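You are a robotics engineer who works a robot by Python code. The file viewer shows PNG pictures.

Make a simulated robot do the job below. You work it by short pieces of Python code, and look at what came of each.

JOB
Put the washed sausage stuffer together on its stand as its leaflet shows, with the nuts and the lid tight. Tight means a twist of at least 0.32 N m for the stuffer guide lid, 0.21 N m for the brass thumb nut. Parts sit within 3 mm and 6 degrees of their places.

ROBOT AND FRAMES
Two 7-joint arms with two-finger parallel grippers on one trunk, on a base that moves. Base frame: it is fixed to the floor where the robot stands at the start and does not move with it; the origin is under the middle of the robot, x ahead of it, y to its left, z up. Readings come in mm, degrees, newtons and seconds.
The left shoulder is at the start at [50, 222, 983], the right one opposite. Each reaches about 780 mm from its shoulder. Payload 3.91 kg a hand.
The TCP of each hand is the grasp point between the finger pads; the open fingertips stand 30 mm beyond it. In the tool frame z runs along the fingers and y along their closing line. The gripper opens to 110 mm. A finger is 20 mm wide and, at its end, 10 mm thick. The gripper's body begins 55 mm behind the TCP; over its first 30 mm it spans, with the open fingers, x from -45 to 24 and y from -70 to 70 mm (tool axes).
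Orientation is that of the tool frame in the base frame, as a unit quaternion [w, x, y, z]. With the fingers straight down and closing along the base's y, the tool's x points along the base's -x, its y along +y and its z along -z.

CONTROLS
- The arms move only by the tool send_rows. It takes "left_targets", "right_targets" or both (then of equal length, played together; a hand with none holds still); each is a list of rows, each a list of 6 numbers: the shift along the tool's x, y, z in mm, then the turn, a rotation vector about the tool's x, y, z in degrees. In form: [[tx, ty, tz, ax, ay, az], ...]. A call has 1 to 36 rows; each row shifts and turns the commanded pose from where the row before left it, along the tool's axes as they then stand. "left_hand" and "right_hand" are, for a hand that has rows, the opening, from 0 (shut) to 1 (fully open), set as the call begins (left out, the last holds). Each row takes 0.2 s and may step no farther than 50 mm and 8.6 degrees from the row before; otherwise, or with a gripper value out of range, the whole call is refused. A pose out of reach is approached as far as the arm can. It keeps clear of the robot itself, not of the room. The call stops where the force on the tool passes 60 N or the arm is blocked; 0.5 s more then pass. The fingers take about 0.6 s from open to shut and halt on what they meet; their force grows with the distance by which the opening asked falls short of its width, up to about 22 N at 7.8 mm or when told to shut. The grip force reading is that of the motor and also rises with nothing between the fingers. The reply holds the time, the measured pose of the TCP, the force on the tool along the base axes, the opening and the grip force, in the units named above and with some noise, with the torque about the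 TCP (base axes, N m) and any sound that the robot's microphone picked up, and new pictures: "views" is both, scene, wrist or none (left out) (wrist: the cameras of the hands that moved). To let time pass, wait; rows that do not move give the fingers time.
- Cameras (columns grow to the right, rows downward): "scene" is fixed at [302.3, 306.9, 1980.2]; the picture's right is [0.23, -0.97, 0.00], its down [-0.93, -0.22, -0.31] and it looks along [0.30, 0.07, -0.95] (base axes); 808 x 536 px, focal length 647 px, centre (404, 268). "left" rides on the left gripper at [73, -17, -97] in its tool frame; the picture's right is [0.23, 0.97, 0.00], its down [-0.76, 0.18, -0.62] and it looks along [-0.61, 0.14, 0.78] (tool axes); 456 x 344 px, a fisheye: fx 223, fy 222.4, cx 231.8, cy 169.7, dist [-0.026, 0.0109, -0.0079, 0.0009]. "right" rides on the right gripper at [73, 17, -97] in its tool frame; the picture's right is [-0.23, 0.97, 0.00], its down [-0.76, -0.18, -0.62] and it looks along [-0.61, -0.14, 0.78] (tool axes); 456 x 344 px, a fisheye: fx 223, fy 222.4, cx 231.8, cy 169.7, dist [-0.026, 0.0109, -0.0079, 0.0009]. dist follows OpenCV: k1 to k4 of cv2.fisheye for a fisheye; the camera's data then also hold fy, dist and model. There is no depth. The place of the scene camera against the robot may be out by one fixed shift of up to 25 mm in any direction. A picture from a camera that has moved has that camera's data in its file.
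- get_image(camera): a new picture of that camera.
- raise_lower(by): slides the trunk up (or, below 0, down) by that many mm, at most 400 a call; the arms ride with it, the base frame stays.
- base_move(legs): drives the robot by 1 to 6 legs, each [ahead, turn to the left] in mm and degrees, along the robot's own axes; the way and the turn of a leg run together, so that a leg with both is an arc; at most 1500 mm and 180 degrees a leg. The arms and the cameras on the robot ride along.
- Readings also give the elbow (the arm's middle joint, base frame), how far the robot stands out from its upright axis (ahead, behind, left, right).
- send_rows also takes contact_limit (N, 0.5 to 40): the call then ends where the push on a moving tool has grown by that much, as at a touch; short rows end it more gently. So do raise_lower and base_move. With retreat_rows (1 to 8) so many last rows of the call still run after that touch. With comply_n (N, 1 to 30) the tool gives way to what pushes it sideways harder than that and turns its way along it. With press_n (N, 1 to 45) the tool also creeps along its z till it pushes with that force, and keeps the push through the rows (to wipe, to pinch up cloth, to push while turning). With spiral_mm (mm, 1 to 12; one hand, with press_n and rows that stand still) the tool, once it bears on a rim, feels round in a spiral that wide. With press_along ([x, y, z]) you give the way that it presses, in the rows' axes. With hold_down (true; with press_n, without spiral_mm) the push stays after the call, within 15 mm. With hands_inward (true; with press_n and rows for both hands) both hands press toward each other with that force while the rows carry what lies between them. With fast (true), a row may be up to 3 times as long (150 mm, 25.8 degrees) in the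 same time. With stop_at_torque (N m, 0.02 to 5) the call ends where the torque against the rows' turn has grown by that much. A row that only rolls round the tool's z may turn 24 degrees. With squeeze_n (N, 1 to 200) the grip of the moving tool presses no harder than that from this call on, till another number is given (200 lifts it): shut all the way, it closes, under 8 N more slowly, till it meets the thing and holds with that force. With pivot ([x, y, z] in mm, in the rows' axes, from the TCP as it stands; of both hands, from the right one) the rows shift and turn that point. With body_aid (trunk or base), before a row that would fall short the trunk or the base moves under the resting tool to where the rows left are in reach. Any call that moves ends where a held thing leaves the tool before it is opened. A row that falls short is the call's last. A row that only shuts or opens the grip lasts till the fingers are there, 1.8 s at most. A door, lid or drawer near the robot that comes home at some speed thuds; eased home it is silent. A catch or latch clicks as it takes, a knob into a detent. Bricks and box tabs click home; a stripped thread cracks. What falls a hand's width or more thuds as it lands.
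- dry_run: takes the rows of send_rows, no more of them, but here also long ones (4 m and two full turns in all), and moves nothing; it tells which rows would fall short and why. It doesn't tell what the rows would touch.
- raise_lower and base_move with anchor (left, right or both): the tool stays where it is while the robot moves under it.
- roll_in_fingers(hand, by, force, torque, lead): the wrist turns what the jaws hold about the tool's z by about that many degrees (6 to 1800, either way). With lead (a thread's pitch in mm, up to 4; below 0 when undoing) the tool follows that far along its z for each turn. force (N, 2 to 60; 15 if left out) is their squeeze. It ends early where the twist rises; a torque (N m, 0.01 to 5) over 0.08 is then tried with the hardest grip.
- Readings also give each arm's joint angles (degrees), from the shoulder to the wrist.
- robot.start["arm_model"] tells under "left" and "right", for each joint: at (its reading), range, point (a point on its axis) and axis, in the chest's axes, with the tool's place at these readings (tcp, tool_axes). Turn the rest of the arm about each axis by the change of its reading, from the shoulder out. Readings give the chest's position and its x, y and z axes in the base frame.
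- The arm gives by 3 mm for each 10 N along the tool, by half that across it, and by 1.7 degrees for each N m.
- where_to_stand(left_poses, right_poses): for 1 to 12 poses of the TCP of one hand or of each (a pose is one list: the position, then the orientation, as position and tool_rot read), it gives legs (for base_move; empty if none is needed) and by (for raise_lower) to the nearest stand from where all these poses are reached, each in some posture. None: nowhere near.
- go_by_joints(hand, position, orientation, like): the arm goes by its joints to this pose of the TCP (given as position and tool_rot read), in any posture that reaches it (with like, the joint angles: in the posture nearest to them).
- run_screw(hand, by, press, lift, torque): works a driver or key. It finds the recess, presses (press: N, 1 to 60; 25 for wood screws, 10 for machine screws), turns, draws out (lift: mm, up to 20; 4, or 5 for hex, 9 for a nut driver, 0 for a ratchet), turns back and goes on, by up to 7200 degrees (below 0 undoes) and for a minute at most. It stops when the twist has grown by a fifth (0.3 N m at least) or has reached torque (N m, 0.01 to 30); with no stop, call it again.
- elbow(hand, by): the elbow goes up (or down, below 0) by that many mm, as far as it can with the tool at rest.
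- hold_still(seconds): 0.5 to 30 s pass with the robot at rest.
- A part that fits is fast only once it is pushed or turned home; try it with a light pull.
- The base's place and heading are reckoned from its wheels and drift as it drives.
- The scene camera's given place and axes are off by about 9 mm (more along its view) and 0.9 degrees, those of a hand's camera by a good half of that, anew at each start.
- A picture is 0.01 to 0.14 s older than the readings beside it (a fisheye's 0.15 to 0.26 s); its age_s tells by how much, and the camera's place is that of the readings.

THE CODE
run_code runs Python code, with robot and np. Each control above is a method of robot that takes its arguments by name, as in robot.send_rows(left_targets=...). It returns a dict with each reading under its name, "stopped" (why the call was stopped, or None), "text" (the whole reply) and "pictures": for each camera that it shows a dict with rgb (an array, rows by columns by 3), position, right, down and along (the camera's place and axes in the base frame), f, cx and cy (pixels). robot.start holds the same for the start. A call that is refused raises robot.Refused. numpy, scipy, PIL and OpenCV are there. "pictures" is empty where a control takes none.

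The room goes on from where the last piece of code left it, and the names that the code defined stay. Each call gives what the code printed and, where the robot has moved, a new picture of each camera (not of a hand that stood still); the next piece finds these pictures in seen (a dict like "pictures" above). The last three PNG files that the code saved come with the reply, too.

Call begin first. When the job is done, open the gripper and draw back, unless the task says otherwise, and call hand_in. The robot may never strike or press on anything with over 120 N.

Request:
begin()

```text
The code runs in /workdir/runs/start0.
time_s: 0.0
left_position: [276.2, 294.1, 1174.0]
left_tool_rot: [0.0, 0.0, 1.0, 0.0]
left_ft_force: [0.0, 0.5, 0.3]
left_moment: [0.01, -0.03, 0.0]
left_grip_width: 110.0
left_gripper_force: 0.1
left_joint angles: [5.5, 142.8, 31.3, 87.8, -30.8, 115.2, -154.4]
left_elbow: [40.7, 393.9, 1228.3]
right_position: [337.9, 47.9, 1127.9]
right_tool_rot: [0.0, 0.0, 1.0, 0.001]
right_ft_force: [-0.2, -0.2, 0.0]
right_moment: [0.04, 0.01, 0.01]
right_grip_width: 110.0
right_gripper_force: 0.1
right_joint angles: [131.6, -0.6, -77.5, 64.5, -54.0, 115.2, -101.8]
right_elbow: [269.8, -199.9, 1185.3]
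trunk travel left (down, up): [-225.0, 257.0]
robot x, y, heading: [1.5, -0.8, -0.2]
stands out: [383.0, 293.0, 467.0, 293.0]
chest position: [0.8, 0.5, 982.2]
chest axes: [[1.0, 0.0, 0.0], [0.0, 1.0, 0.0], [0.0, 0.0, 1.0]]
at 0 s; pictures: scene, right, left
```

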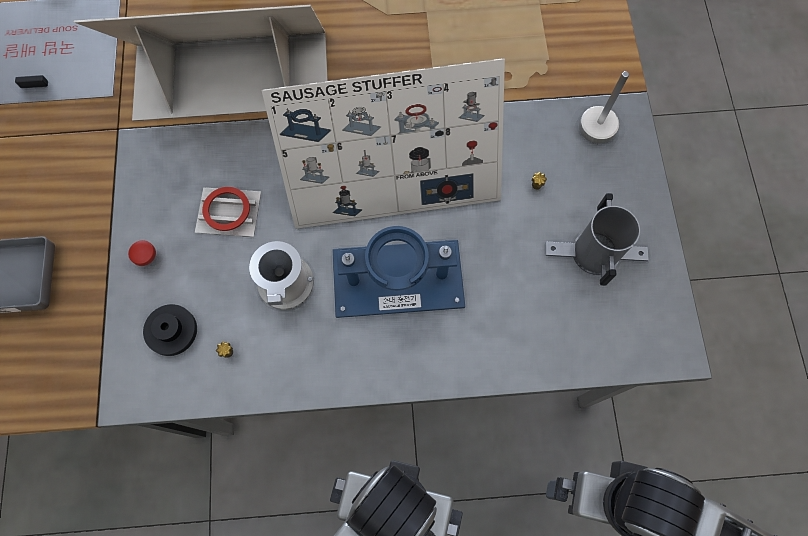

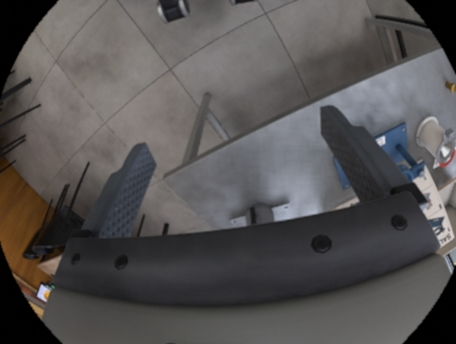

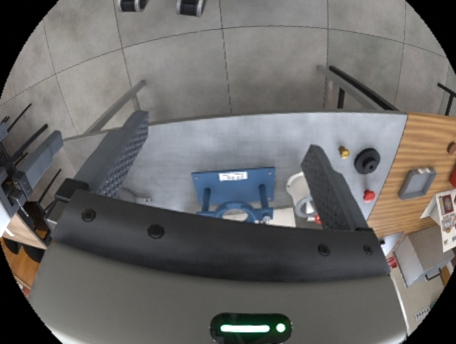

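```python
from PIL import Image
import cv2
s=robot.start
print({k:v for k,v in s.items() if k not in('pictures','text')})
for k,p in s['pictures'].items():
    print(k,{a:b for a,b in p.items() if a!='rgb'})
def crop(rgb,x0,y0,x1,y1,sc,name):
    im=Image.fromarray(rgb[y0:y1,x0:x1]).resize((int((x1-x0)*sc),int((y1-y0)*sc)),Image.LANCZOS); im.save(name)
sc=s['pictures']['scene']['rgb']
crop(sc,255,50,515,235,5,'a.png')
crop(sc,110,170,480,380,3.5,'b.png')
crop(sc,500,50,700,300,4,'c.png')
```

```text
{'stopped': None, 'time_s': 0.0, 'left_position': [276.2, 294.1, 1174.0], 'left_tool_rot': [0.0, 0.0, 1.0, 0.0], 'left_ft_force': [0.0, 0.5, 0.3], 'left_moment': [0.01, -0.03, 0.0], 'left_grip_width': 110.0, 'left_gripper_force': 0.1, 'left_joint angles': [5.5, 142.8, 31.3, 87.8, -30.8, 115.2, -154.4], 'left_elbow': [40.7, 393.9, 1228.3], 'right_position': [337.9, 47.9, 1127.9], 'right_tool_rot': [0.0, 0.0, 1.0, 0.001], 'right_ft_force': [-0.2, -0.2, 0.0], 'right_moment': [0.04, 0.01, 0.01], 'right_grip_width': 110.0, 'right_gripper_force': 0.1, 'right_joint angles': [131.6, -0.6, -77.5, 64.5, -54.0, 115.2, -101.8], 'right_elbow': [269.8, -199.9, 1185.3], 'trunk travel left (down, up)': [-225.0, 257.0], 'robot x, y, heading': [1.5, -0.8, -0.2], 'stands out': [383.0, 293.0, 467.0, 293.0], 'chest position': [0.8, 0.5, 982.2], 'chest axes': [[1.0, 0.0, 0.0], [0.0, 1.0, 0.0], [0.0, 0.0, 1.0]], 'arm_model': {'left': {'at': [5.49, 142.82, 31.34, 87.77, -30.84, 115.16, -154.43], 'range': [[-66.0, 170.0], [-23.0, 147.0], [-147.0, 147.0], [2.0, 144.0], [-164.0, 164.0], [-115.0, 115.0], [-172.0, 172.0]], 'point': [[50.0, 157.8, 0.0], [50.0, 222.2, 0.0], [43.2, 276.2, 70.8], [43.7, 393.8, 243.9], [116.8, 370.2, 298.6], [276.7, 293.7, 381.9], [276.7, 293.7, 326.9]], 'axis': [[0.0, -1.0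, 0.0], [0.9954, 0.0, 0.0957], [0.0763, -0.6044, -0.793], [0.5672, 0.6804, -0.464], [-0.8165, 0.3906, -0.4253], [0.4315, 0.9021, 0.0], [-0.0001, 0.0, 1.0]], 'slides': [False, False, False, False, False, False, False], 'tcp': [276.7, 293.7, 191.9], 'tool_axes': [[-1.0, -0.0002, -0.0001], [-0.0002, 1.0, 0.0], [0.0001, 0.0, -1.0]]}, 'right': {'at': [131.57, -0.61, -77.48, 64.53, -53.97, 115.16, -101.82], 'range': [[-66.0, 170.0], [-23.0, 147.0], [-147.0, 147.0], [2.0, 144.0], [-164.0, 164.0], [-115.0, 115.0], [-172.0, 172.0]], 'point': [[50.0, -157.8, 0.0], [50.0, -222.2, 0.0], [116.8, -221.3, 59.2], [269.6, -199.6, 200.6], [301.4, -126.1, 250.4], [337.7, 47.3, 333.8], [337.7, 47.4, 278.8]], 'axis': [[0.0, -1.0, 0.0], [0.6636, 0.0, -0.7481], [0.7481, 0.0106, 0.6635], [-0.6461, -0.2168, 0.7318], [0.1849, 0.8858, 0.4256], [-0.9789, 0.2043, 0.0], [0.0001, 0.0004, -1.0]], 'slides': [False, False, False, False, False, False, False], 'tcp': [337.7, 47.4, 143.8], 'tool_axes': [[-1.0, -0.0005, -0.0001], [-0.0005, 1.0, 0.0004], [0.0001, 0.0004, -1.0]]}}}
scene {'position': array([ 302.3,  306.9, 1980.2]), 'right': array([ 0.231 , -0.9729,  0.    ]), 'down': array([-0.9254, -0.2197, -0.3087]), 'along': array([ 0.3003,  0.0713, -0.9512]), 'f': 647.3, 'cx': 404.0, 'cy': 268.0, 'age_s': 0.097}
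right {'position': array([ 264.1,   64.2, 1223.7]), 'right': array([0.2278, 0.9738, 0.0025]), 'down': array([ 0.7616, -0.1797,  0.6225]), 'along': array([ 0.6066, -0.1399, -0.7826]), 'f': 223.0, 'cx': 231.8, 'cy': 169.7, 'fy': 222.4, 'dist': array([-0.026 ,  0.0109, -0.0079,  0.0009]), 'model': 'fisheye', 'age_s': 0.193}
left {'position': array([ 204.3,  276.2, 1271.7]), 'right': array([-2.263e-01,  9.741e-01, -5.000e-04]), 'down': array([0.7619, 0.1772, 0.623 ]), 'along': array([ 0.6068,  0.1406, -0.7822]), 'f': 223.0, 'cx': 231.8, 'cy': 169.7, 'fy': 222.4, 'dist': array([-0.026 ,  0.0109, -0.0079,  0.0009]), 'model': 'fisheye', 'age_s': 0.238}
at 0 s; pictures: a.png, b.png, c.png
```

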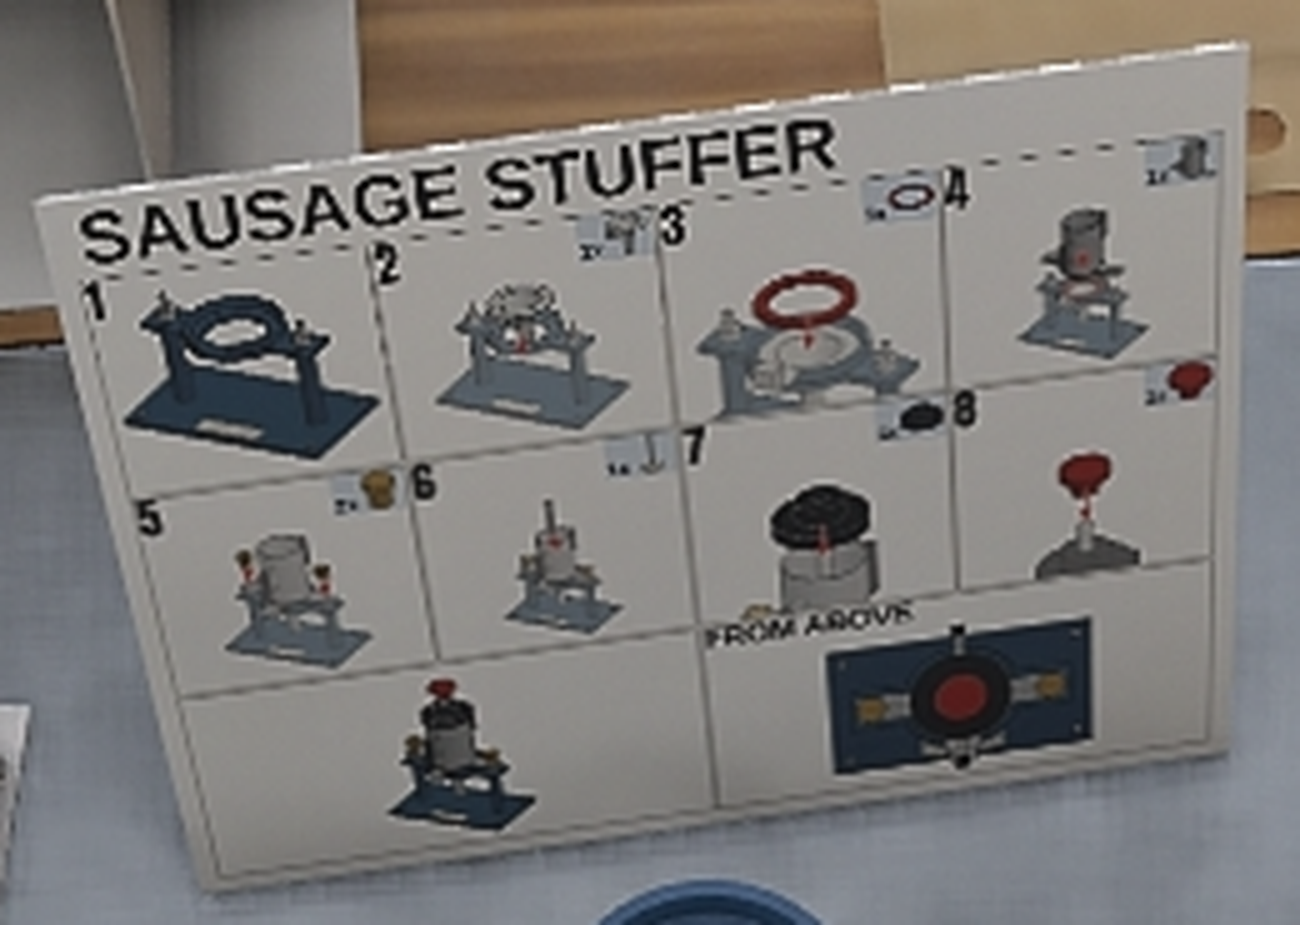

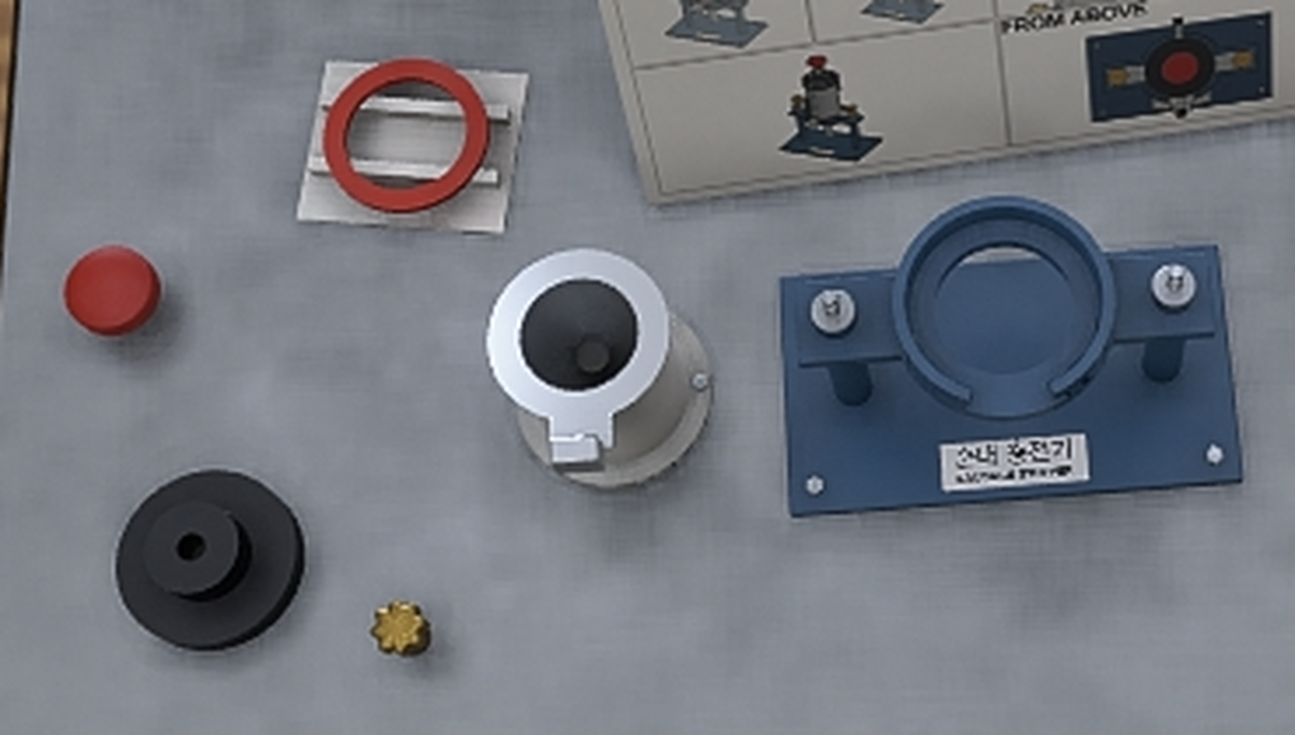

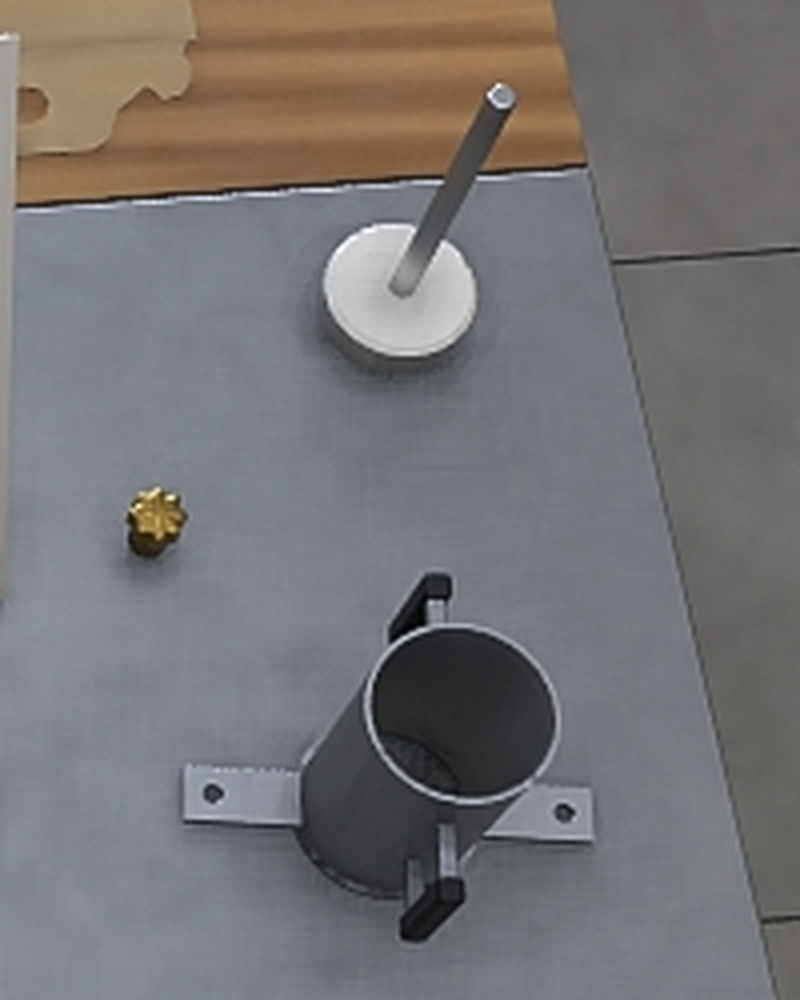

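```python
from scipy.spatial.transform import Rotation as Rot
from scipy.optimize import least_squares
np.set_printoptions(precision=2,suppress=True,linewidth=160)
def ray(p,u,v):
    if p.get('model')=='fisheye':
        x=(u-p['cx'])/p['f']; y=(v-p['cy'])/p['fy']; td=np.hypot(x,y); k=p['dist']; th=td
        for i in range(20):
            f=th*(1+k[0]*th**2+k[1]*th**4+k[2]*th**6+k[3]*th**8)-td
            df=1+3*k[0]*th**2+5*k[1]*th**4+7*k[2]*th**6+9*k[3]*th**8
            th-=f/df
        s_=np.sin(th)/max(td,1e-9); d=np.array([x*s_,y*s_,np.cos(th)])
    else:
        d=np.array([(u-p['cx'])/p['f'],(v-p['cy'])/p['f'],1.]); d/=np.linalg.norm(d)
    w=d[0]*np.array(p['right'])+d[1]*np.array(p['down'])+d[2]*np.array(p['along'])
    return np.array(p['position'],float),w/np.linalg.norm(w)
def proj(p,X):
    X=np.atleast_2d(np.array(X,float))-np.array(p['position'])
    x=X@np.array(p['right']);y=X@np.array(p['down']);z=X@np.array(p['along'])
    if p.get('model')=='fisheye':
        r=np.hypot(x,y); th=np.arctan2(r,z);k=p['dist']
        td=th*(1+k[0]*th**2+k[1]*th**4+k[2]*th**6+k[3]*th**8)
        r=np.maximum(r,1e-9)
        o=np.c_[p['cx']+p['f']*td*x/r,p['cy']+p['fy']*td*y/r]
    else: o=np.c_[p['cx']+p['f']*x/z,p['cy']+p['f']*y/z]
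    return o if len(o)>1 else o[0]
def onz(p,u,v,z):
    o,d=ray(p,u,v); return o+d*(z-o[2])/d[2]
def tri(obs):
    A=np.zeros((3,3));b=np.zeros(3)
    rs=[ray(*o) for o in obs]
    for o,d in rs:
        M=np.eye(3)-np.outer(d,d);A+=M;b+=M@o
    X=np.linalg.solve(A,b)
    return X,np.array([np.linalg.norm(np.cross(X-o,d)) for o,d in rs])
P0=s['pictures']
crop(P0['left']['rgb'],150,90,420,250,4.5,'a.png')
crop(P0['right']['rgb'],140,40,456,260,4,'b.png')
print(tri([(P0['scene'],225,350),(P0['left'],344,152)]))
print(tri([(P0['scene'],711,378),(P0['right'],164,177)]))
print(tri([(P0['scene'],98,427),(P0['left'],408,113)]))
print(tri([(P0['scene'],400,302),(P0['left'],233,176)]))
```

```text
(array([453.82, 688.71, 758.5 ]), array([5.79, 5.79]))
(array([ 611.61, -216.33,  751.34]), array([0.14, 0.14]))
(array([259.11, 889.31, 726.3 ]), array([1.04, 1.04]))
(array([618.07, 382.79, 765.47]), array([6.87, 6.87]))
at 0 s; pictures: a.png, b.png
```

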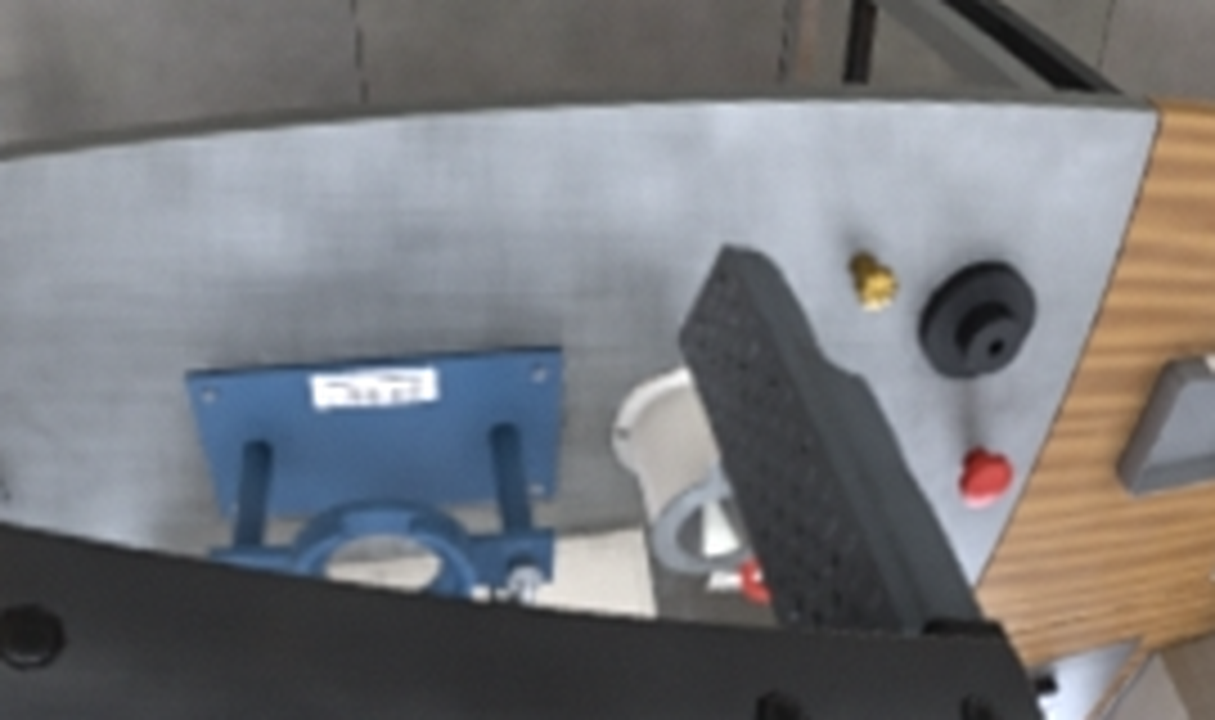

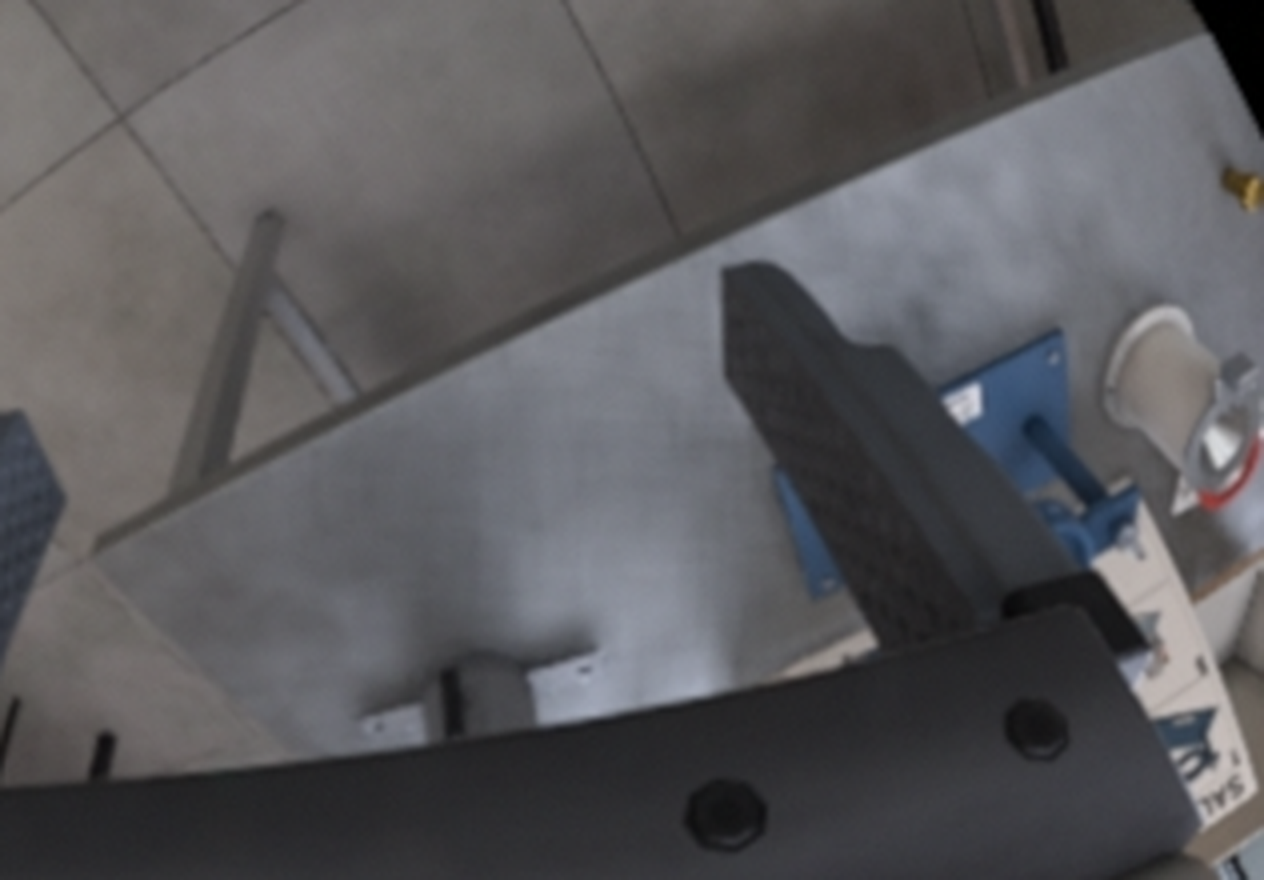

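```python
S0=P0['scene']
T=745
pts=dict(tFL=(98,427,T),tFR=(711,378,T),tBL=(119,129,T),tBR=(648,92,T),
 sFL=(336,317,T+6),sFR=(465,307,T+6),sBL=(333,250,T+6),sBR=(458,240,T+6),
 studL=(348,258,T+130),studR=(446,251,T+130),ring=(397,257,T+120),
 noz=(275,265,T+110),nozbase=(285,282,T),gask=(226,208,T+25),knob=(142,253,T+30),lid=(170,330,T+10),nut1=(224,349,T+30),nut2=(539,179,T+30),
 pist=(600,122,T+20),barL=(553,248,T+5),barR=(641,253,T+5),leafL=(296,227,T),leafR=(501,200,T))
for k,v in pts.items(): print(k,onz(S0,*v))
```

```text
tFL [258.75 880.89 745.  ]
tFR [ 613.17 -219.17  745.  ]
tBL [ 856.89 1070.2   745.  ]
tBR [1212.38  -28.79  745.  ]
sFL [562.1  504.76 751.  ]
sFR [639.85 264.29 751.  ]
sBL [694.42 547.   751.  ]
sBR [773.61 306.43 751.  ]
studL [646.33 492.41 875.  ]
studR [700.26 323.24 875.  ]
ring [671.92 407.76 865.  ]
noz [608.61 622.28 855.  ]
nozbase [608.97 623.36 745.  ]
gask [725.41 778.08 770.  ]
knob [593.69 907.15 775.  ]
lid [462.4  809.04 755.  ]
nut1 [448.73 689.65 775.  ]
nut2 [933.2  172.42 775.  ]
pist [1100.38   67.41  765.  ]
barL [801.44 116.35 750.  ]
barR [831.78 -57.74 750.  ]
leafL [727.06 635.1  745.  ]
leafR [883.26 237.78 745.  ]
at 0 s; pictures: none, as the robot has not moved
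```

```python
import time
ST=dict(s)
def upd(r):
    global ST
    for k,v in r.items():
        if k not in('pictures',): ST[k]=v
    return r
def q2R(q): return Rot.from_quat([q[1],q[2],q[3],q[0]]).as_matrix()
def R2q(R):
    q=Rot.from_matrix(R).as_quat(); return [float(q[3]),float(q[0]),float(q[1]),float(q[2])]
def pose(h): return np.array(ST[h+'_position'],float),q2R(ST[h+'_tool_rot'])
def Rz(a): return Rot.from_euler('z',a,degrees=True).as_matrix()
def Ry(a): return Rot.from_euler('y',a,degrees=True).as_matrix()
def Rx(a): return Rot.from_euler('x',a,degrees=True).as_matrix()
RD=np.diag([-1.,1,-1])
def Rdown(yaw,tilt=0,roll=0):
    # tilt>0: fingers lean toward the heading 'yaw'
    return Rz(yaw)@Ry(-tilt)@RD@Rz(roll)
def mkrows(p0,R0,p1,R1,step=30,astep=7,n=None,ease=True):
    rv=Rot.from_matrix(R0.T@R1).as_rotvec(); ang=np.degrees(np.linalg.norm(rv)); d=np.linalg.norm(p1-p0)
    if n is None:
        n=int(max(1,np.ceil(d/step),np.ceil(ang/astep)))
        if ease and n>=2:
            w=np.r_[0.35,0.7,np.ones(max(n-2,0)),0.7,0.35] if n>2 else np.array([.4,.8,.8,.4])
        else: w=np.ones(n)
    else: w=np.ones(n)
    ts=np.cumsum(w)/w.sum()
    rows=[];pp,Rp=p0,R0
    for t in ts:
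        p=p0+(p1-p0)*t;R=R0@Rot.from_rotvec(rv*t).as_matrix()
        rows.append([float(x) for x in np.r_[Rp.T@(p-pp),np.degrees(Rot.from_matrix(Rp.T@R).as_rotvec())]]);pp,Rp=p,R
    return rows
def brief(h,r=None):
    r=r or ST
    p,R=pose(h)
    yaw=np.degrees(np.arctan2(-R[0,1],R[1,1]))
    txt=r.get('text','')
    print(h,'p',p,'z',R[:,2].round(3).tolist(),'yaw %.1f'%yaw,'F',ST[h+'_ft_force'],'M',ST[h+'_moment'],'w',ST[h+'_grip_width'],'gf',ST[h+'_gripper_force'],'stop:',r.get('stopped'))
def extra(r):
    for l in r['text'].split('\n'):
        if not any(l.startswith(a) for a in('time_s','left_','right_','trunk travel','robot x','stands out','chest ')): print('  |',l)
def send(h,rows,grip=None,quiet=False,**kw):
    out=None
    for i in range(0,len(rows),36):
        a={h+'_targets':rows[i:i+36]}
        if grip is not None: a[h+'_hand']=float(grip)
        out=upd(robot.send_rows(**a,**kw))
        if not quiet: extra(out)
        if out['stopped']: break
    if not quiet or out['stopped']: brief(h,out)
    return out
def move(h,p=None,R=None,grip=None,step=30,astep=7,n=None,quiet=False,**kw):
    p0,R0=pose(h)
    p=p0 if p is None else np.array(p,float); R=R0 if R is None else R
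    return send(h,mkrows(p0,R0,p,R,step,astep,n),grip,quiet,**kw)
def dry(h,p=None,R=None):
    p0,R0=pose(h)
    p=p0 if p is None else np.array(p,float); R=R0 if R is None else R
    rows=mkrows(p0,R0,p,R,45,8,ease=False)
    r=robot.dry_run(**{h+'_targets':rows[:36]}); print(r['text']); return r
def snap(c):
    r=robot.get_image(camera=c); return r['pictures'][c]
def show(p,name='a.png',box=None,sc=2.5):
    rgb=p['rgb']; 
    if box is None: box=(0,0,rgb.shape[1],rgb.shape[0])
    crop(rgb,*[int(b) for b in box],sc,name)
dry('right',[337,0,1130],Rdown(0,-50))
r=move('right',[337,0,1130],Rdown(0,-50))
print(r['text'])
pr=snap('right');show(pr)
```

```text
right hand would fall short: row 4, 5, 6, 7 (row 4: joint 6 at its end (1 is at the shoulder); short by 7.0 mm and 7.0 degrees; the last pose is in reach with the trunk moved by 100.0 mm; with body_aid the robot looks for a place from which the rows are in reach)
  | right hand out of reach, approached as far as the arm can: row 5 (row 5: joint 6 at its end (1 is at the shoulder); short by 3.0 mm and 4.0 degrees)
  | right joints allow a turn about the tool's z of: [310.0, -50.0]
right p [ 338.7   24.8 1130.3] z [-0.366, 0.008, -0.931] yaw -0.2 F [-0.2, 0.1, -0.2] M [-0.01, -0.01, -0.02] w 110.0 gf 0.1 stop: None
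time_s: 1.6
left_position: [276.4, 294.0, 1173.9]
left_tool_rot: [0.0, 0.0, 1.0, 0.0]
left_ft_force: [-0.3, -0.5, 0.0]
left_moment: [0.02, -0.01, -0.01]
left_grip_width: 110.0
left_gripper_force: 0.2
left_joint angles: [5.5, 142.8, 31.3, 88.0, -30.9, 115.1, -154.4]
left_elbow: [40.7, 393.9, 1228.3]
right_position: [338.7, 24.8, 1130.3]
right_tool_rot: [-0.186, 0.001, 0.982, 0.004]
right_ft_force: [-0.2, 0.1, -0.2]
right_moment: [-0.01, -0.01, -0.02]
right_grip_width: 110.0
right_gripper_force: 0.1
right_joint angles: [153.1, -9.7, -135.9, 53.5, 3.7, 115.3, -133.5]
right_elbow: [194.9, -159.7, 1234.8]
right hand out of reach, approached as far as the arm can: row 5 (row 5: joint 6 at its end (1 is at the shoulder); short by 3.0 mm and 4.0 degrees)
right joints allow a turn about the tool's z of: [310.0, -50.0]
trunk travel left (down, up): [-225.0, 257.0]
robot x, y, heading: [1.5, -0.8, -0.2]
stands out: [465.0, 293.0, 467.0, 293.0]
chest position: [0.6, 0.3, 982.7]
chest axes: [[1.0, 0.0, -0.0001], [0.0, 1.0, 0.0], [0.0001, 0.0, 1.0]]
at 2 s; pictures: scene, right, a.png
```

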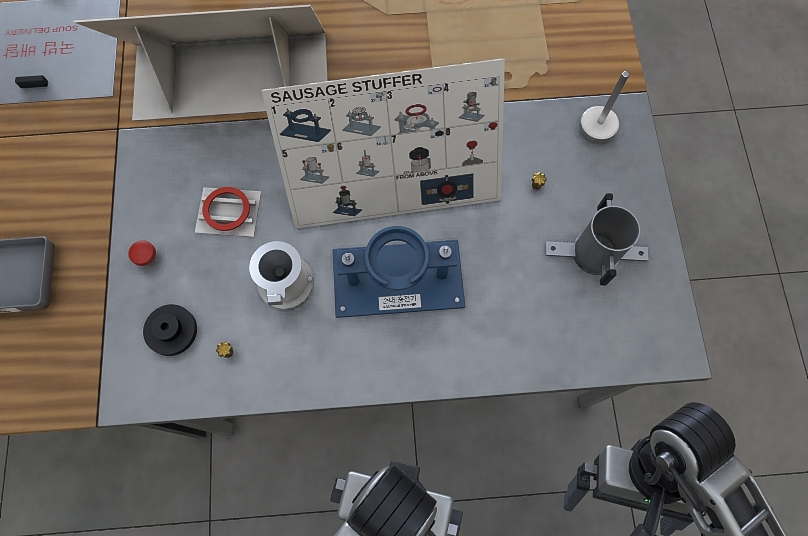

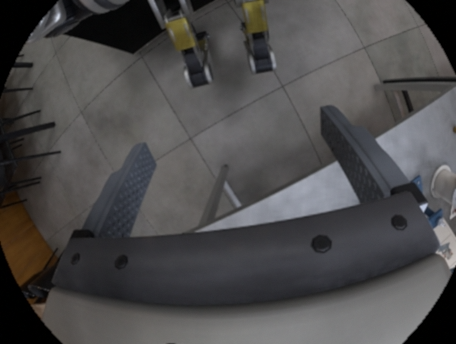

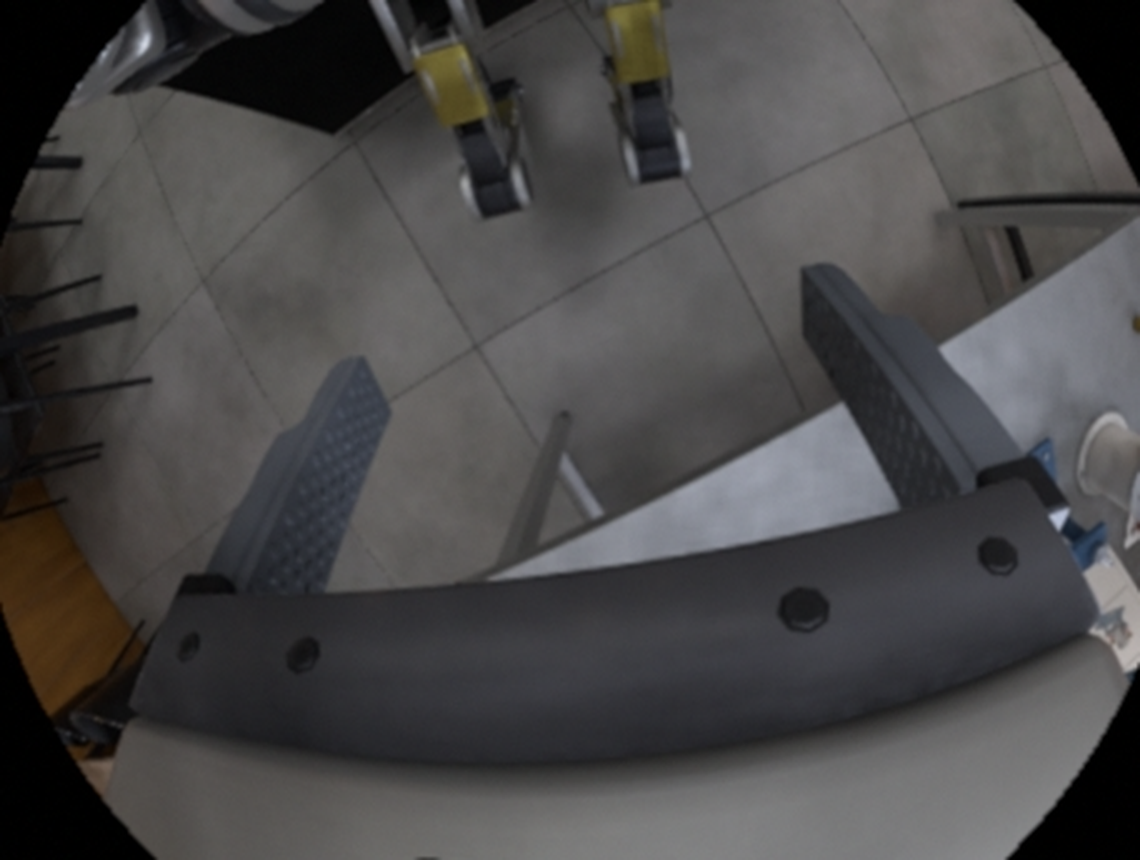

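```python
AM=s['arm_model']
def fk(h,q,allp=False):
    m=AM[h];R=np.eye(3);t=np.zeros(3);ps=[]
    for i in range(7):
        a=np.array(m['axis'][i]);a=a/np.linalg.norm(a);p=np.array(m['point'][i])
        ps.append(R@p+t)
        Ri=Rot.from_rotvec(a*np.radians(q[i]-m['at'][i])).as_matrix()
        t=t+R@(p-Ri@p);R=R@Ri
    TA=np.array(m['tool_axes']).T
    if allp: return R@np.array(m['tcp'])+t,R@TA,ps
    return R@np.array(m['tcp'])+t,R@TA
def chest(): return np.array(ST['chest position']),np.array(ST['chest axes']).T
for h in('left','right'):
    c,C=chest();p,R=fk(h,ST[h+'_joint angles']);print(c+C@p,pose(h)[0],(C@R-pose(h)[1]).round(3))
TH=17.8
def uv(u,v,z=0): return Rz(TH)@np.array([u,v,z],float)
def touv(p): return Rz(-TH)@np.array(p,float)
Q=R2q(Rdown(TH))
for nm,kw in dict(a=dict(left_poses=[list(uv(764,182,z))+Q for z in(880,1000,1200)]),
   b=dict(left_poses=[list(uv(764,182,z))+Q for z in(880,1000,1150)],right_poses=[list(uv(764,182,z))+Q for z in(880,1000,1150)]),
   c=dict(right_poses=[list(uv(1068,-272,z))+Q for z in(930,1000)])).items():
    r=robot.where_to_stand(**kw);print(nm,r['text'])
```

```text
[ 277.26  293.96 1173.62] [ 276.4  294.  1173.9] [[ 0.  0. -0.]
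 [ 0. -0.  0.]
 [ 0.  0.  0.]]
[ 338.83   25.73 1129.02] [ 338.7   24.8 1130.3] [[-0.  0.  0.]
 [ 0. -0.  0.]
 [-0.  0. -0.]]
a legs: [[0.0, 18.4], [237.2, 0.0], [0.0, -18.4]]
by: 200.0
b legs: [[0.0, 53.1], [375.0, 0.0], [0.0, -38.1]]
by: 200.0
c legs: [[0.0, -26.6], [1006.2, 0.0], [0.0, 116.6]]
by: 200.0
at 2 s; pictures: scene
```

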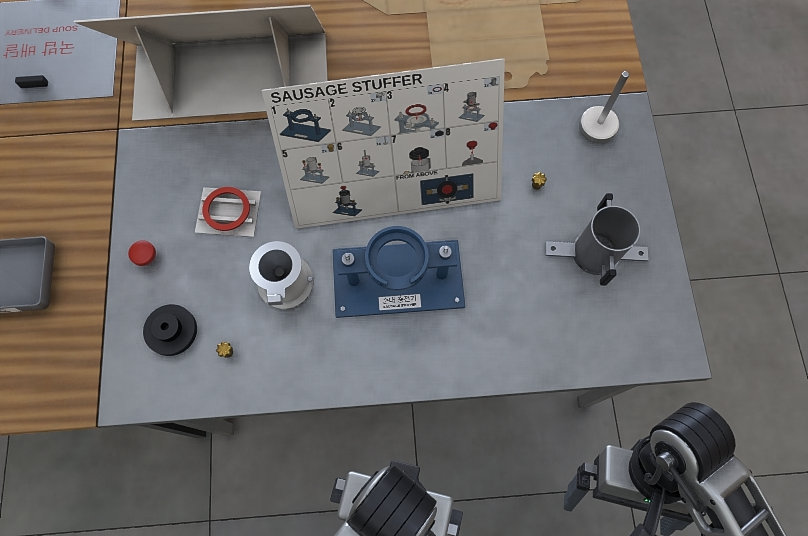

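```python
def ik(h,p,R,seed=None,ch=None,w=0.02):
    c,C=ch or chest(); pl=C.T@(np.array(p)-c);Rl=C.T@R
    lo,hi=np.array(AM[h]['range']).T
    seed=np.array(ST[h+'_joint angles'] if seed is None else seed,float)
    q0=np.clip(seed,lo+.1,hi-.1)
    def f(q):
        a,b=fk(h,q); return np.r_[a-pl,np.degrees(Rot.from_matrix(b@Rl.T).as_rotvec())*3,(q-seed)*w]
    r=least_squares(f,q0,bounds=(lo,hi),max_nfev=60)
    return r.x,np.linalg.norm(r.fun[:6])
r=move('right',[337,0,1130],Rdown(0,0))
r=upd(robot.raise_lower(by=200));print(r['text'])
r=move('left',[300,260,1200],Rdown(0,0));print(ST['left_joint angles'],ST['left_elbow'])
r=move('right',[300,-220,1200],Rdown(0,0));print(ST['right_joint angles'],ST['right_elbow'],ST['stands out'])
```

```text
| right joints allow a turn about the tool's z of: [310.0, -70.0]
right p [ 337.3    1.2 1130.8] z [0.004, 0.006, -1.0] yaw -0.1 F [1.0, 0.1, 0.4] M [-0.03, 0.0, -0.01] w 110.0 gf 0.0 stop: None
time_s: 6.2
left_position: [277.5, 293.7, 1374.5]
left_tool_rot: [0.0, 0.0, 1.0, 0.0]
left_ft_force: [0.0, 0.5, -0.1]
left_moment: [0.0, -0.01, 0.04]
left_grip_width: 110.0
left_gripper_force: 0.2
left_joint angles: [5.5, 142.8, 31.3, 87.7, -30.8, 115.2, -154.5]
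left_elbow: [41.9, 392.3, 1424.7]
right_position: [336.3, -0.4, 1330.2]
right_tool_rot: [0.002, 0.002, 1.0, 0.003]
right_ft_force: [-0.7, 0.5, 0.2]
right_moment: [0.02, 0.0, 0.02]
right_grip_width: 110.0
right_gripper_force: 0.1
right_joint angles: [160.4, 3.0, -122.7, 72.7, -18.2, 98.0, -127.1]
right_elbow: [159.9, -220.7, 1460.1]
trunk travel left (down, up): [-425.0, 57.0]
robot x, y, heading: [1.5, -0.8, -0.2]
stands out: [384.0, 293.0, 466.0, 293.0]
chest position: [-0.6, 1.5, 1181.4]
chest axes: [[1.0, 0.0, -0.0001], [0.0, 1.0, 0.0], [0.0001, 0.0, 1.0]]
  | left joints allow a turn about the tool's z of: [40.0, -320.0]
left p [ 297.1  259.8 1200.6] z [0.0, 0.0, -1.0] yaw -0.0 F [-0.4, 0.4, 0.3] M [0.02, 0.0, 0.02] w 110.0 gf 0.0 stop: None
[-1.1, 131.5, 28.9, 120.4, -41.7, 87.9, -139.0] [70.2, 439.1, 1387.7]
  | right joints allow a turn about the tool's z of: [300.0, -60.0]
right p [ 300.2 -221.2 1200.9] z [0.002, 0.002, -1.0] yaw -0.1 F [0.2, 0.6, 0.0] M [0.01, -0.01, 0.01] w 110.0 gf 0.1 stop: None
[153.0, 55.3, -117.5, 120.7, -48.4, 96.8, -120.5] [140.4, -455.1, 1344.5] [346.0, 293.0, 513.0, 525.0]
at 11 s; pictures: scene, right, left
```

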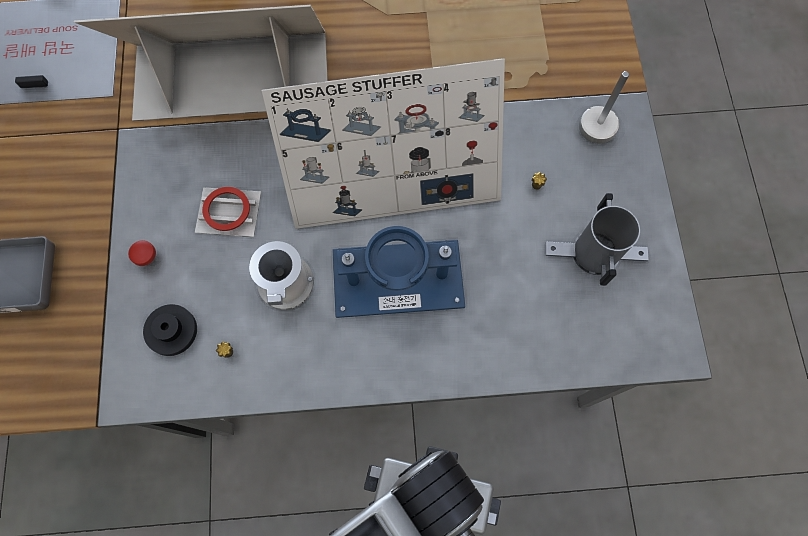

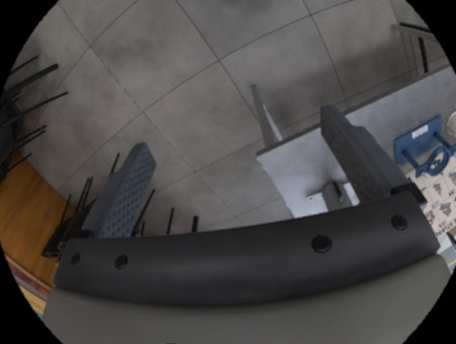

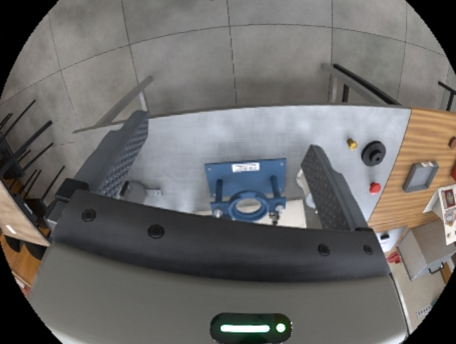

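```python
def drive(legs,**kw):
    r=upd(robot.base_move(legs=[[float(a),float(b)] for a,b in legs],**kw));extra(r);print('base',ST['robot x, y, heading'],'uv',touv(list(ST['robot x, y, heading'][:2])+[0]),r['stopped']);return r
def legs_to(u,v,head=TH):
    x,y,h=ST['robot x, y, heading'];t=uv(u,v);d=t[:2]-[x,y];a=np.degrees(np.arctan2(d[1],d[0]));L=np.linalg.norm(d)
    w=lambda a:(a+180)%360-180
    if abs(w(a-h))>100: a=a+180;L=-L
    return [[0,w(a-h)],[L,0],[0,w(head-a)]]
r=drive(legs_to(140,182)+[[125,0]])
print(r['text'])
```

```text
base [189.4, 252.8, 19.3] uv [257.61 182.8    0.  ] None
time_s: 19.2
left_position: [383.2, 594.7, 1200.8]
left_tool_rot: [0.0, -0.168, 0.986, -0.001]
left_ft_force: [-0.2, -0.2, 0.3]
left_moment: [-0.01, 0.02, 0.03]
left_grip_width: 110.0
left_gripper_force: 0.0
left_joint angles: [-1.2, 131.5, 28.9, 120.4, -41.8, 87.8, -139.0]
left_elbow: [107.7, 691.0, 1387.9]
right_position: [543.9, 144.6, 1200.0]
right_tool_rot: [-0.001, -0.167, 0.986, -0.001]
right_ft_force: [-0.4, 0.3, -0.2]
right_moment: [0.01, 0.01, 0.0]
right_grip_width: 110.0
right_gripper_force: 0.1
right_joint angles: [152.7, 55.2, -117.3, 120.6, -48.4, 96.9, -120.5]
right_elbow: [471.9, -130.6, 1342.0]
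trunk travel left (down, up): [-426.0, 57.0]
robot x, y, heading: [189.4, 252.8, 19.3]
stands out: [348.0, 293.0, 513.0, 525.0]
chest position: [186.9, 252.0, 1184.0]
chest axes: [[0.9435, 0.3315, -0.0005], [-0.3315, 0.9435, 0.0], [0.0005, 0.0002, 1.0]]
at 19 s; pictures: scene, right, left
```

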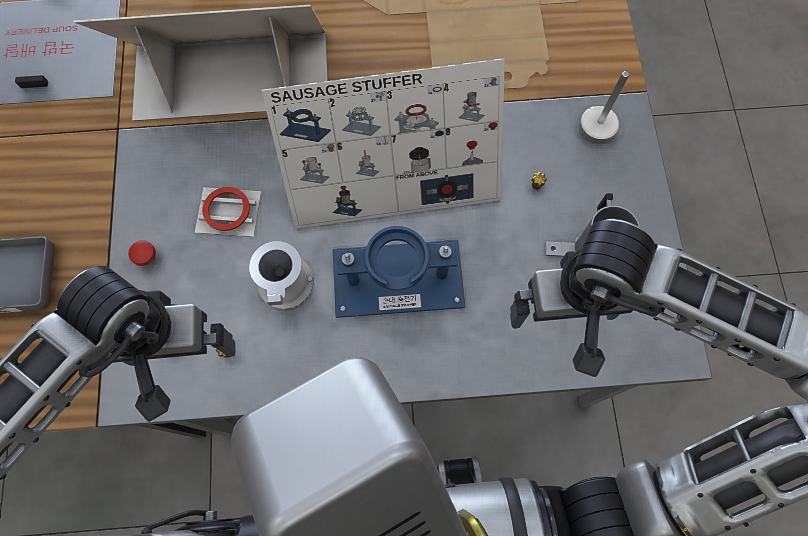

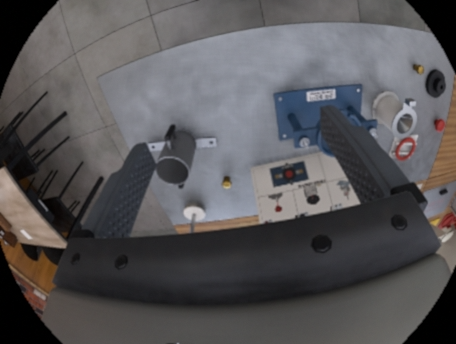

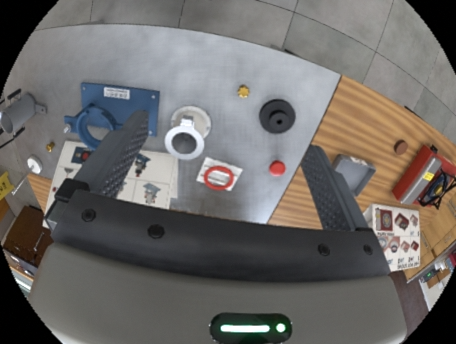

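```python
S1=seen['scene'];L1=seen['left'];R1=seen['right']
def depthpt(p,u,v,dep):
    o,d=ray(p,u,v);return o+d*dep/(d@p['along'])
bl=onz(S0,296,227,T);br=onz(S0,501,200,T);print(touv(bl),touv(br),np.linalg.norm(bl-br))
def f(x):
    a=depthpt(S0,262,90,x[0]);b=depthpt(S0,504,58,x[1]);return (b-a)-(br-bl)
x=least_squares(f,[1100,1100]).x;print(touv(depthpt(S0,262,90,x[0])),touv(depthpt(S0,504,58,x[1])))
for nm,(a,b,c) in dict(nut1=((224,349),(243,91),(419,69)),knob=((142,253),(278,169),(440,125)),gask=((226,208),(219,177),(405,148)),noz=((275,265),(184,143),(404,123)),label=((400,302),(117,93),(321,95))).items():
    X,e=tri([(L1,*b),(R1,*c)]);X2,e2=tri([(S0,*a),(L1,*b),(R1,*c)]);print(nm,touv(X),e,touv(X2),e2)
for nm,pp in dict(g=[uv(929,519,780),uv(929,519,900)],g2=[uv(929,519,780),uv(764,182,900)]).items():
    r=robot.where_to_stand(left_poses=[list(p)+Q for p in pp]);print(nm,r['text'])
```

```text
[886.4  382.44 745.  ] [913.67 -43.61 745.  ] 426.9167468471831
[1038.55  395.61 1008.2 ] [1069.16  -30.18 1010.5 ]
nut1 [625.69 497.83 799.07] [0.6 0.6] [629.65 505.85 793.5 ] [9.29 7.68 2.09]
knob [822.02 660.54 801.79] [2.39 2.39] [830.65 670.46 793.41] [5.76 6.97 2.29]
gask [907.94 504.75 787.27] [3.17 3.17] [917.81 511.64 779.93] [7.   8.19 2.01]
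noz [755.84 392.24 871.65] [1.29 1.29] [760.58 397.43 868.35] [7.54 6.58 1.17]
label [702.11 175.99 773.9 ] [0.26 0.26] [702.67 178.36 773.97] [4.28 2.24 2.35]
g legs: [[0.0, 45.0], [106.1, 0.0], [0.0, -75.0]]
by: -100.0
g2 legs: [[0.0, 45.0], [106.1, 0.0], [0.0, -75.0]]
by: -100.0
at 19 s; pictures: scene
```

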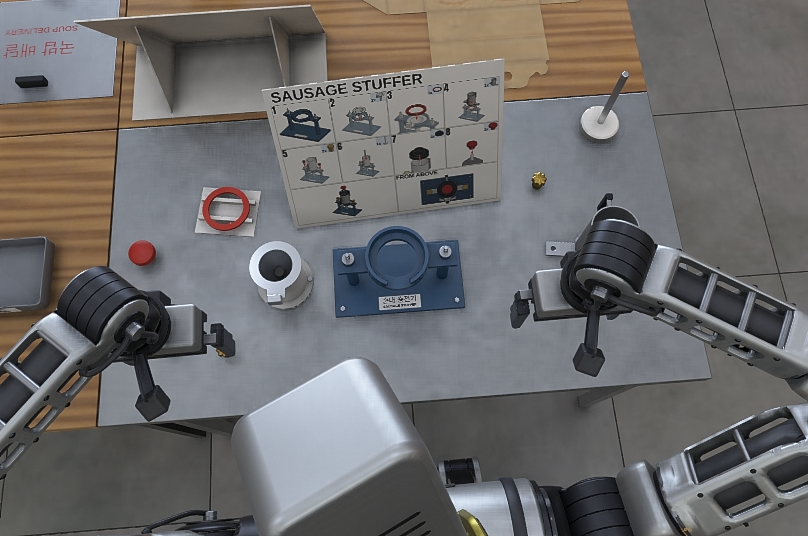

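```python
r=drive([[55,0]])
CAM={'left':dict(p=np.array([73,-17,-97.]),al=np.array([-0.61,0.14,0.78])),'right':dict(p=np.array([73,17,-97.]),al=np.array([-0.61,-0.14,0.78]))}
# look pose: tool tilted 30 deg forward
R=Rdown(TH,25)
p=uv(850,300,1030)
dry('left',p,R)
print(ik('left',p,R))
```

```text
base [236.3, 267.4, 19.3] uv [306.73 182.36   0.  ] None
left hand would fall short: row 7, 8 (row 7: joint 1, 2 at its end (1 is at the shoulder); short by 10.0 mm and 1.0 degrees; another posture of the arm reaches the last pose; with body_aid the robot looks for a place from which the rows are in reach)
(array([ -66.  ,  147.  ,   62.23,  100.51,  -96.83,   55.41, -111.92]), np.float64(28.58888313691764))
at 21 s; pictures: scene, right, left
```

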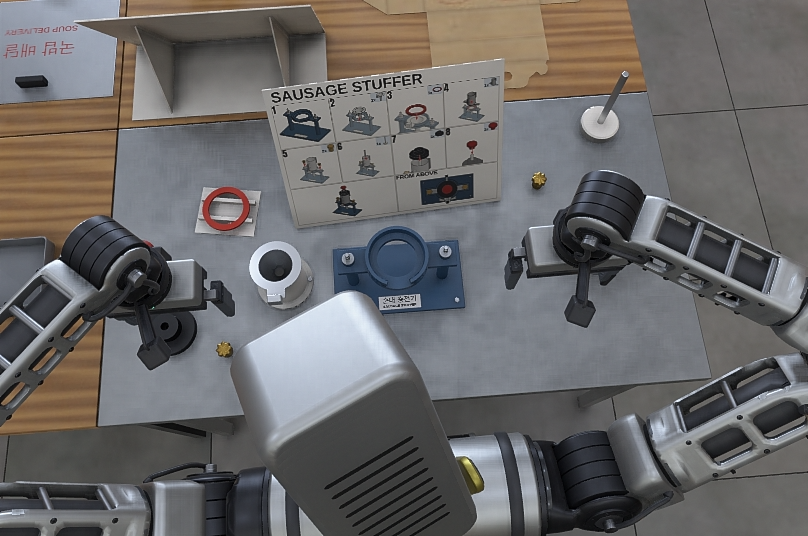

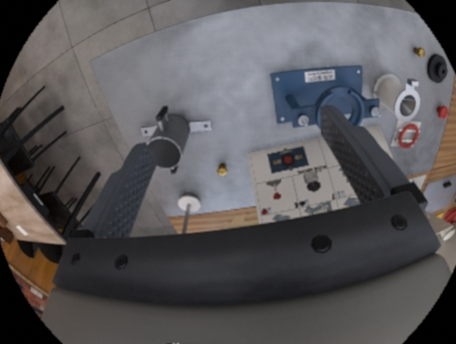

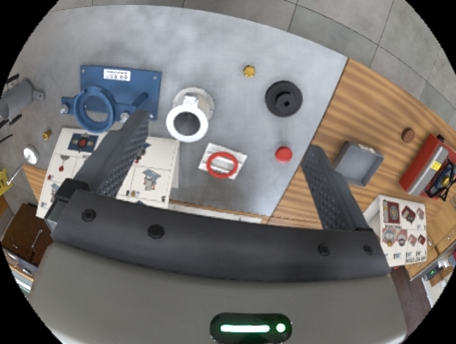

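```python
def margin(h,q):
    lo,hi=np.array(AM[h]['range']).T; return np.minimum(q-lo,hi-q).min()
def iks(h,p,R,n=25,ch=None):
    lo,hi=np.array(AM[h]['range']).T; out=[];rng=np.random.default_rng(0)
    for i in range(n):
        q,e=ik(h,p,R,seed=rng.uniform(lo*0.7+hi*0.3,hi*0.7+lo*0.3) if i%2 else rng.uniform(lo,hi),ch=ch,w=0.003)
        if e<1: out.append(q)
    out.sort(key=lambda q:-margin(h,q));return out
def elb(h,q):
    c,C=chest();return touv(c+C@fk(h,q,True)[2][3])
t0=time.time()
for h in('left','right'):
  for yaw in(0,90,180,270):
    o=iks(h,uv(760,180,950),Rdown(TH+yaw),n=12)
    print(h,yaw)
    for q in o[:4]: print('   ',q.round(0),'m %.0f'%margin(h,q),elb(h,q).round(0))
print(time.time()-t0)
```

```text
left 0
    [  93.    9. -102.   81.  -86.   79. -109.] m 32 [ 648.  441. 1192.]
    [  93.    8. -103.   81.  -85.   79. -109.] m 31 [ 648.  440. 1195.]
    [ 82.   9. -88.  82.  82. -90.  70.] m 25 [ 645.  445. 1144.]
    [  79.    9.  -84.   81. -101.   93. -110.] m 22 [ 643.  444. 1130.]
left 90
    [ 90.   9. -99.  82. -88.  81. -19.] m 32 [ 648.  443. 1182.]
    [  93.    9. -102.   82.  -86.   79.  -19.] m 32 [ 648.  441. 1192.]
    [  93.    8. -102.   82.  -85.   79.  -19.] m 31 [ 648.  441. 1194.]
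    [  74.    8.  -76.   82. -108.   98.  -21.] m 17 [ 638.  439. 1104.]
left 180
    [  95.    8. -104.   82.  -83.   77.   71.] m 31 [ 648.  439. 1202.]
    [  86.    9.  -93.   82.   87.  -86. -109.] m 29 [ 647.  445. 1162.]
    [ 83.   9. -89.  82. -97.  89.  71.] m 26 [ 646.  445. 1148.]
    [  73.    8.  -76.   82. -108.   99.   68.] m 16 [ 637.  439. 1103.]
left 270
    [  78.    9.  -82.   81. -103.   94.  160.] m 12 [ 642.  443. 1123.]
    [  64.    5.  -63.   81. -120.  108.  154.] m 7 [ 624.  422. 1062.]
    [  63.    4.  -62.   82.   58. -109.  -26.] m 6 [ 622.  420. 1057.]
    [  60.    3.  -58.   81. -127.  112.  151.] m 3 [ 616.  411. 1045.]
right 0
    [  93.   15. -103.   87.  -86.   79. -107.] m 36 [ 658.  -84. 1196.]
    [  91.   15.  -99.   87.  -89.   81. -107.] m 34 [ 658.  -86. 1184.]
    [  78.   15.  -83.   87. -101.   93. -108.] m 22 [ 652.  -87. 1127.]
    [ 121.   -4. -143.   87.  139.  -48.   56.] m 4 [ 624.    3. 1323.]
right 90
    [  68.   13.  -69.   87. -113.  104.  159.] m 11 [ 640.  -76. 1079.]
    [  62.   10.  -61.   87.   60. -109.  -24.] m 6 [ 631.  -64. 1054.]
    [  61.    9.  -58.   87.   57. -111.  -25.] m 4 [ 628.  -59. 1046.]
    [  59.    8.  -57.   87. -125.  112.  154.] m 3 [ 625.  -56. 1041.]
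right 180
    [  97.   14. -108.   87.  -82.   75.   72.] m 37 [ 657.  -80. 1213.]
    [ 89.  15. -96.  87. -91.  83.  73.] m 32 [ 657.  -88. 1174.]
    [  72.   14.  -75.   87. -108.   99.   70.] m 16 [ 646.  -82. 1099.]
    [  69.   13.  -70.   87.   68. -103. -111.] m 12 [ 642.  -77. 1084.]
right 270
    [  93.   15. -101.   87.  -87.   79.  -17.] m 36 [ 658.  -85. 1192.]
    [  91.   15. -100.   87.  -88.   80.  -17.] m 35 [ 658.  -86. 1187.]
    [ 90.  15. -98.  87. -89.  82. -17.] m 33 [ 658.  -87. 1181.]
    [  73.   14.  -75.   87. -107.   99.  -19.] m 16 [ 647.  -83. 1102.]
16.196338176727295
at 21 s; pictures: none, as the robot has not moved
```

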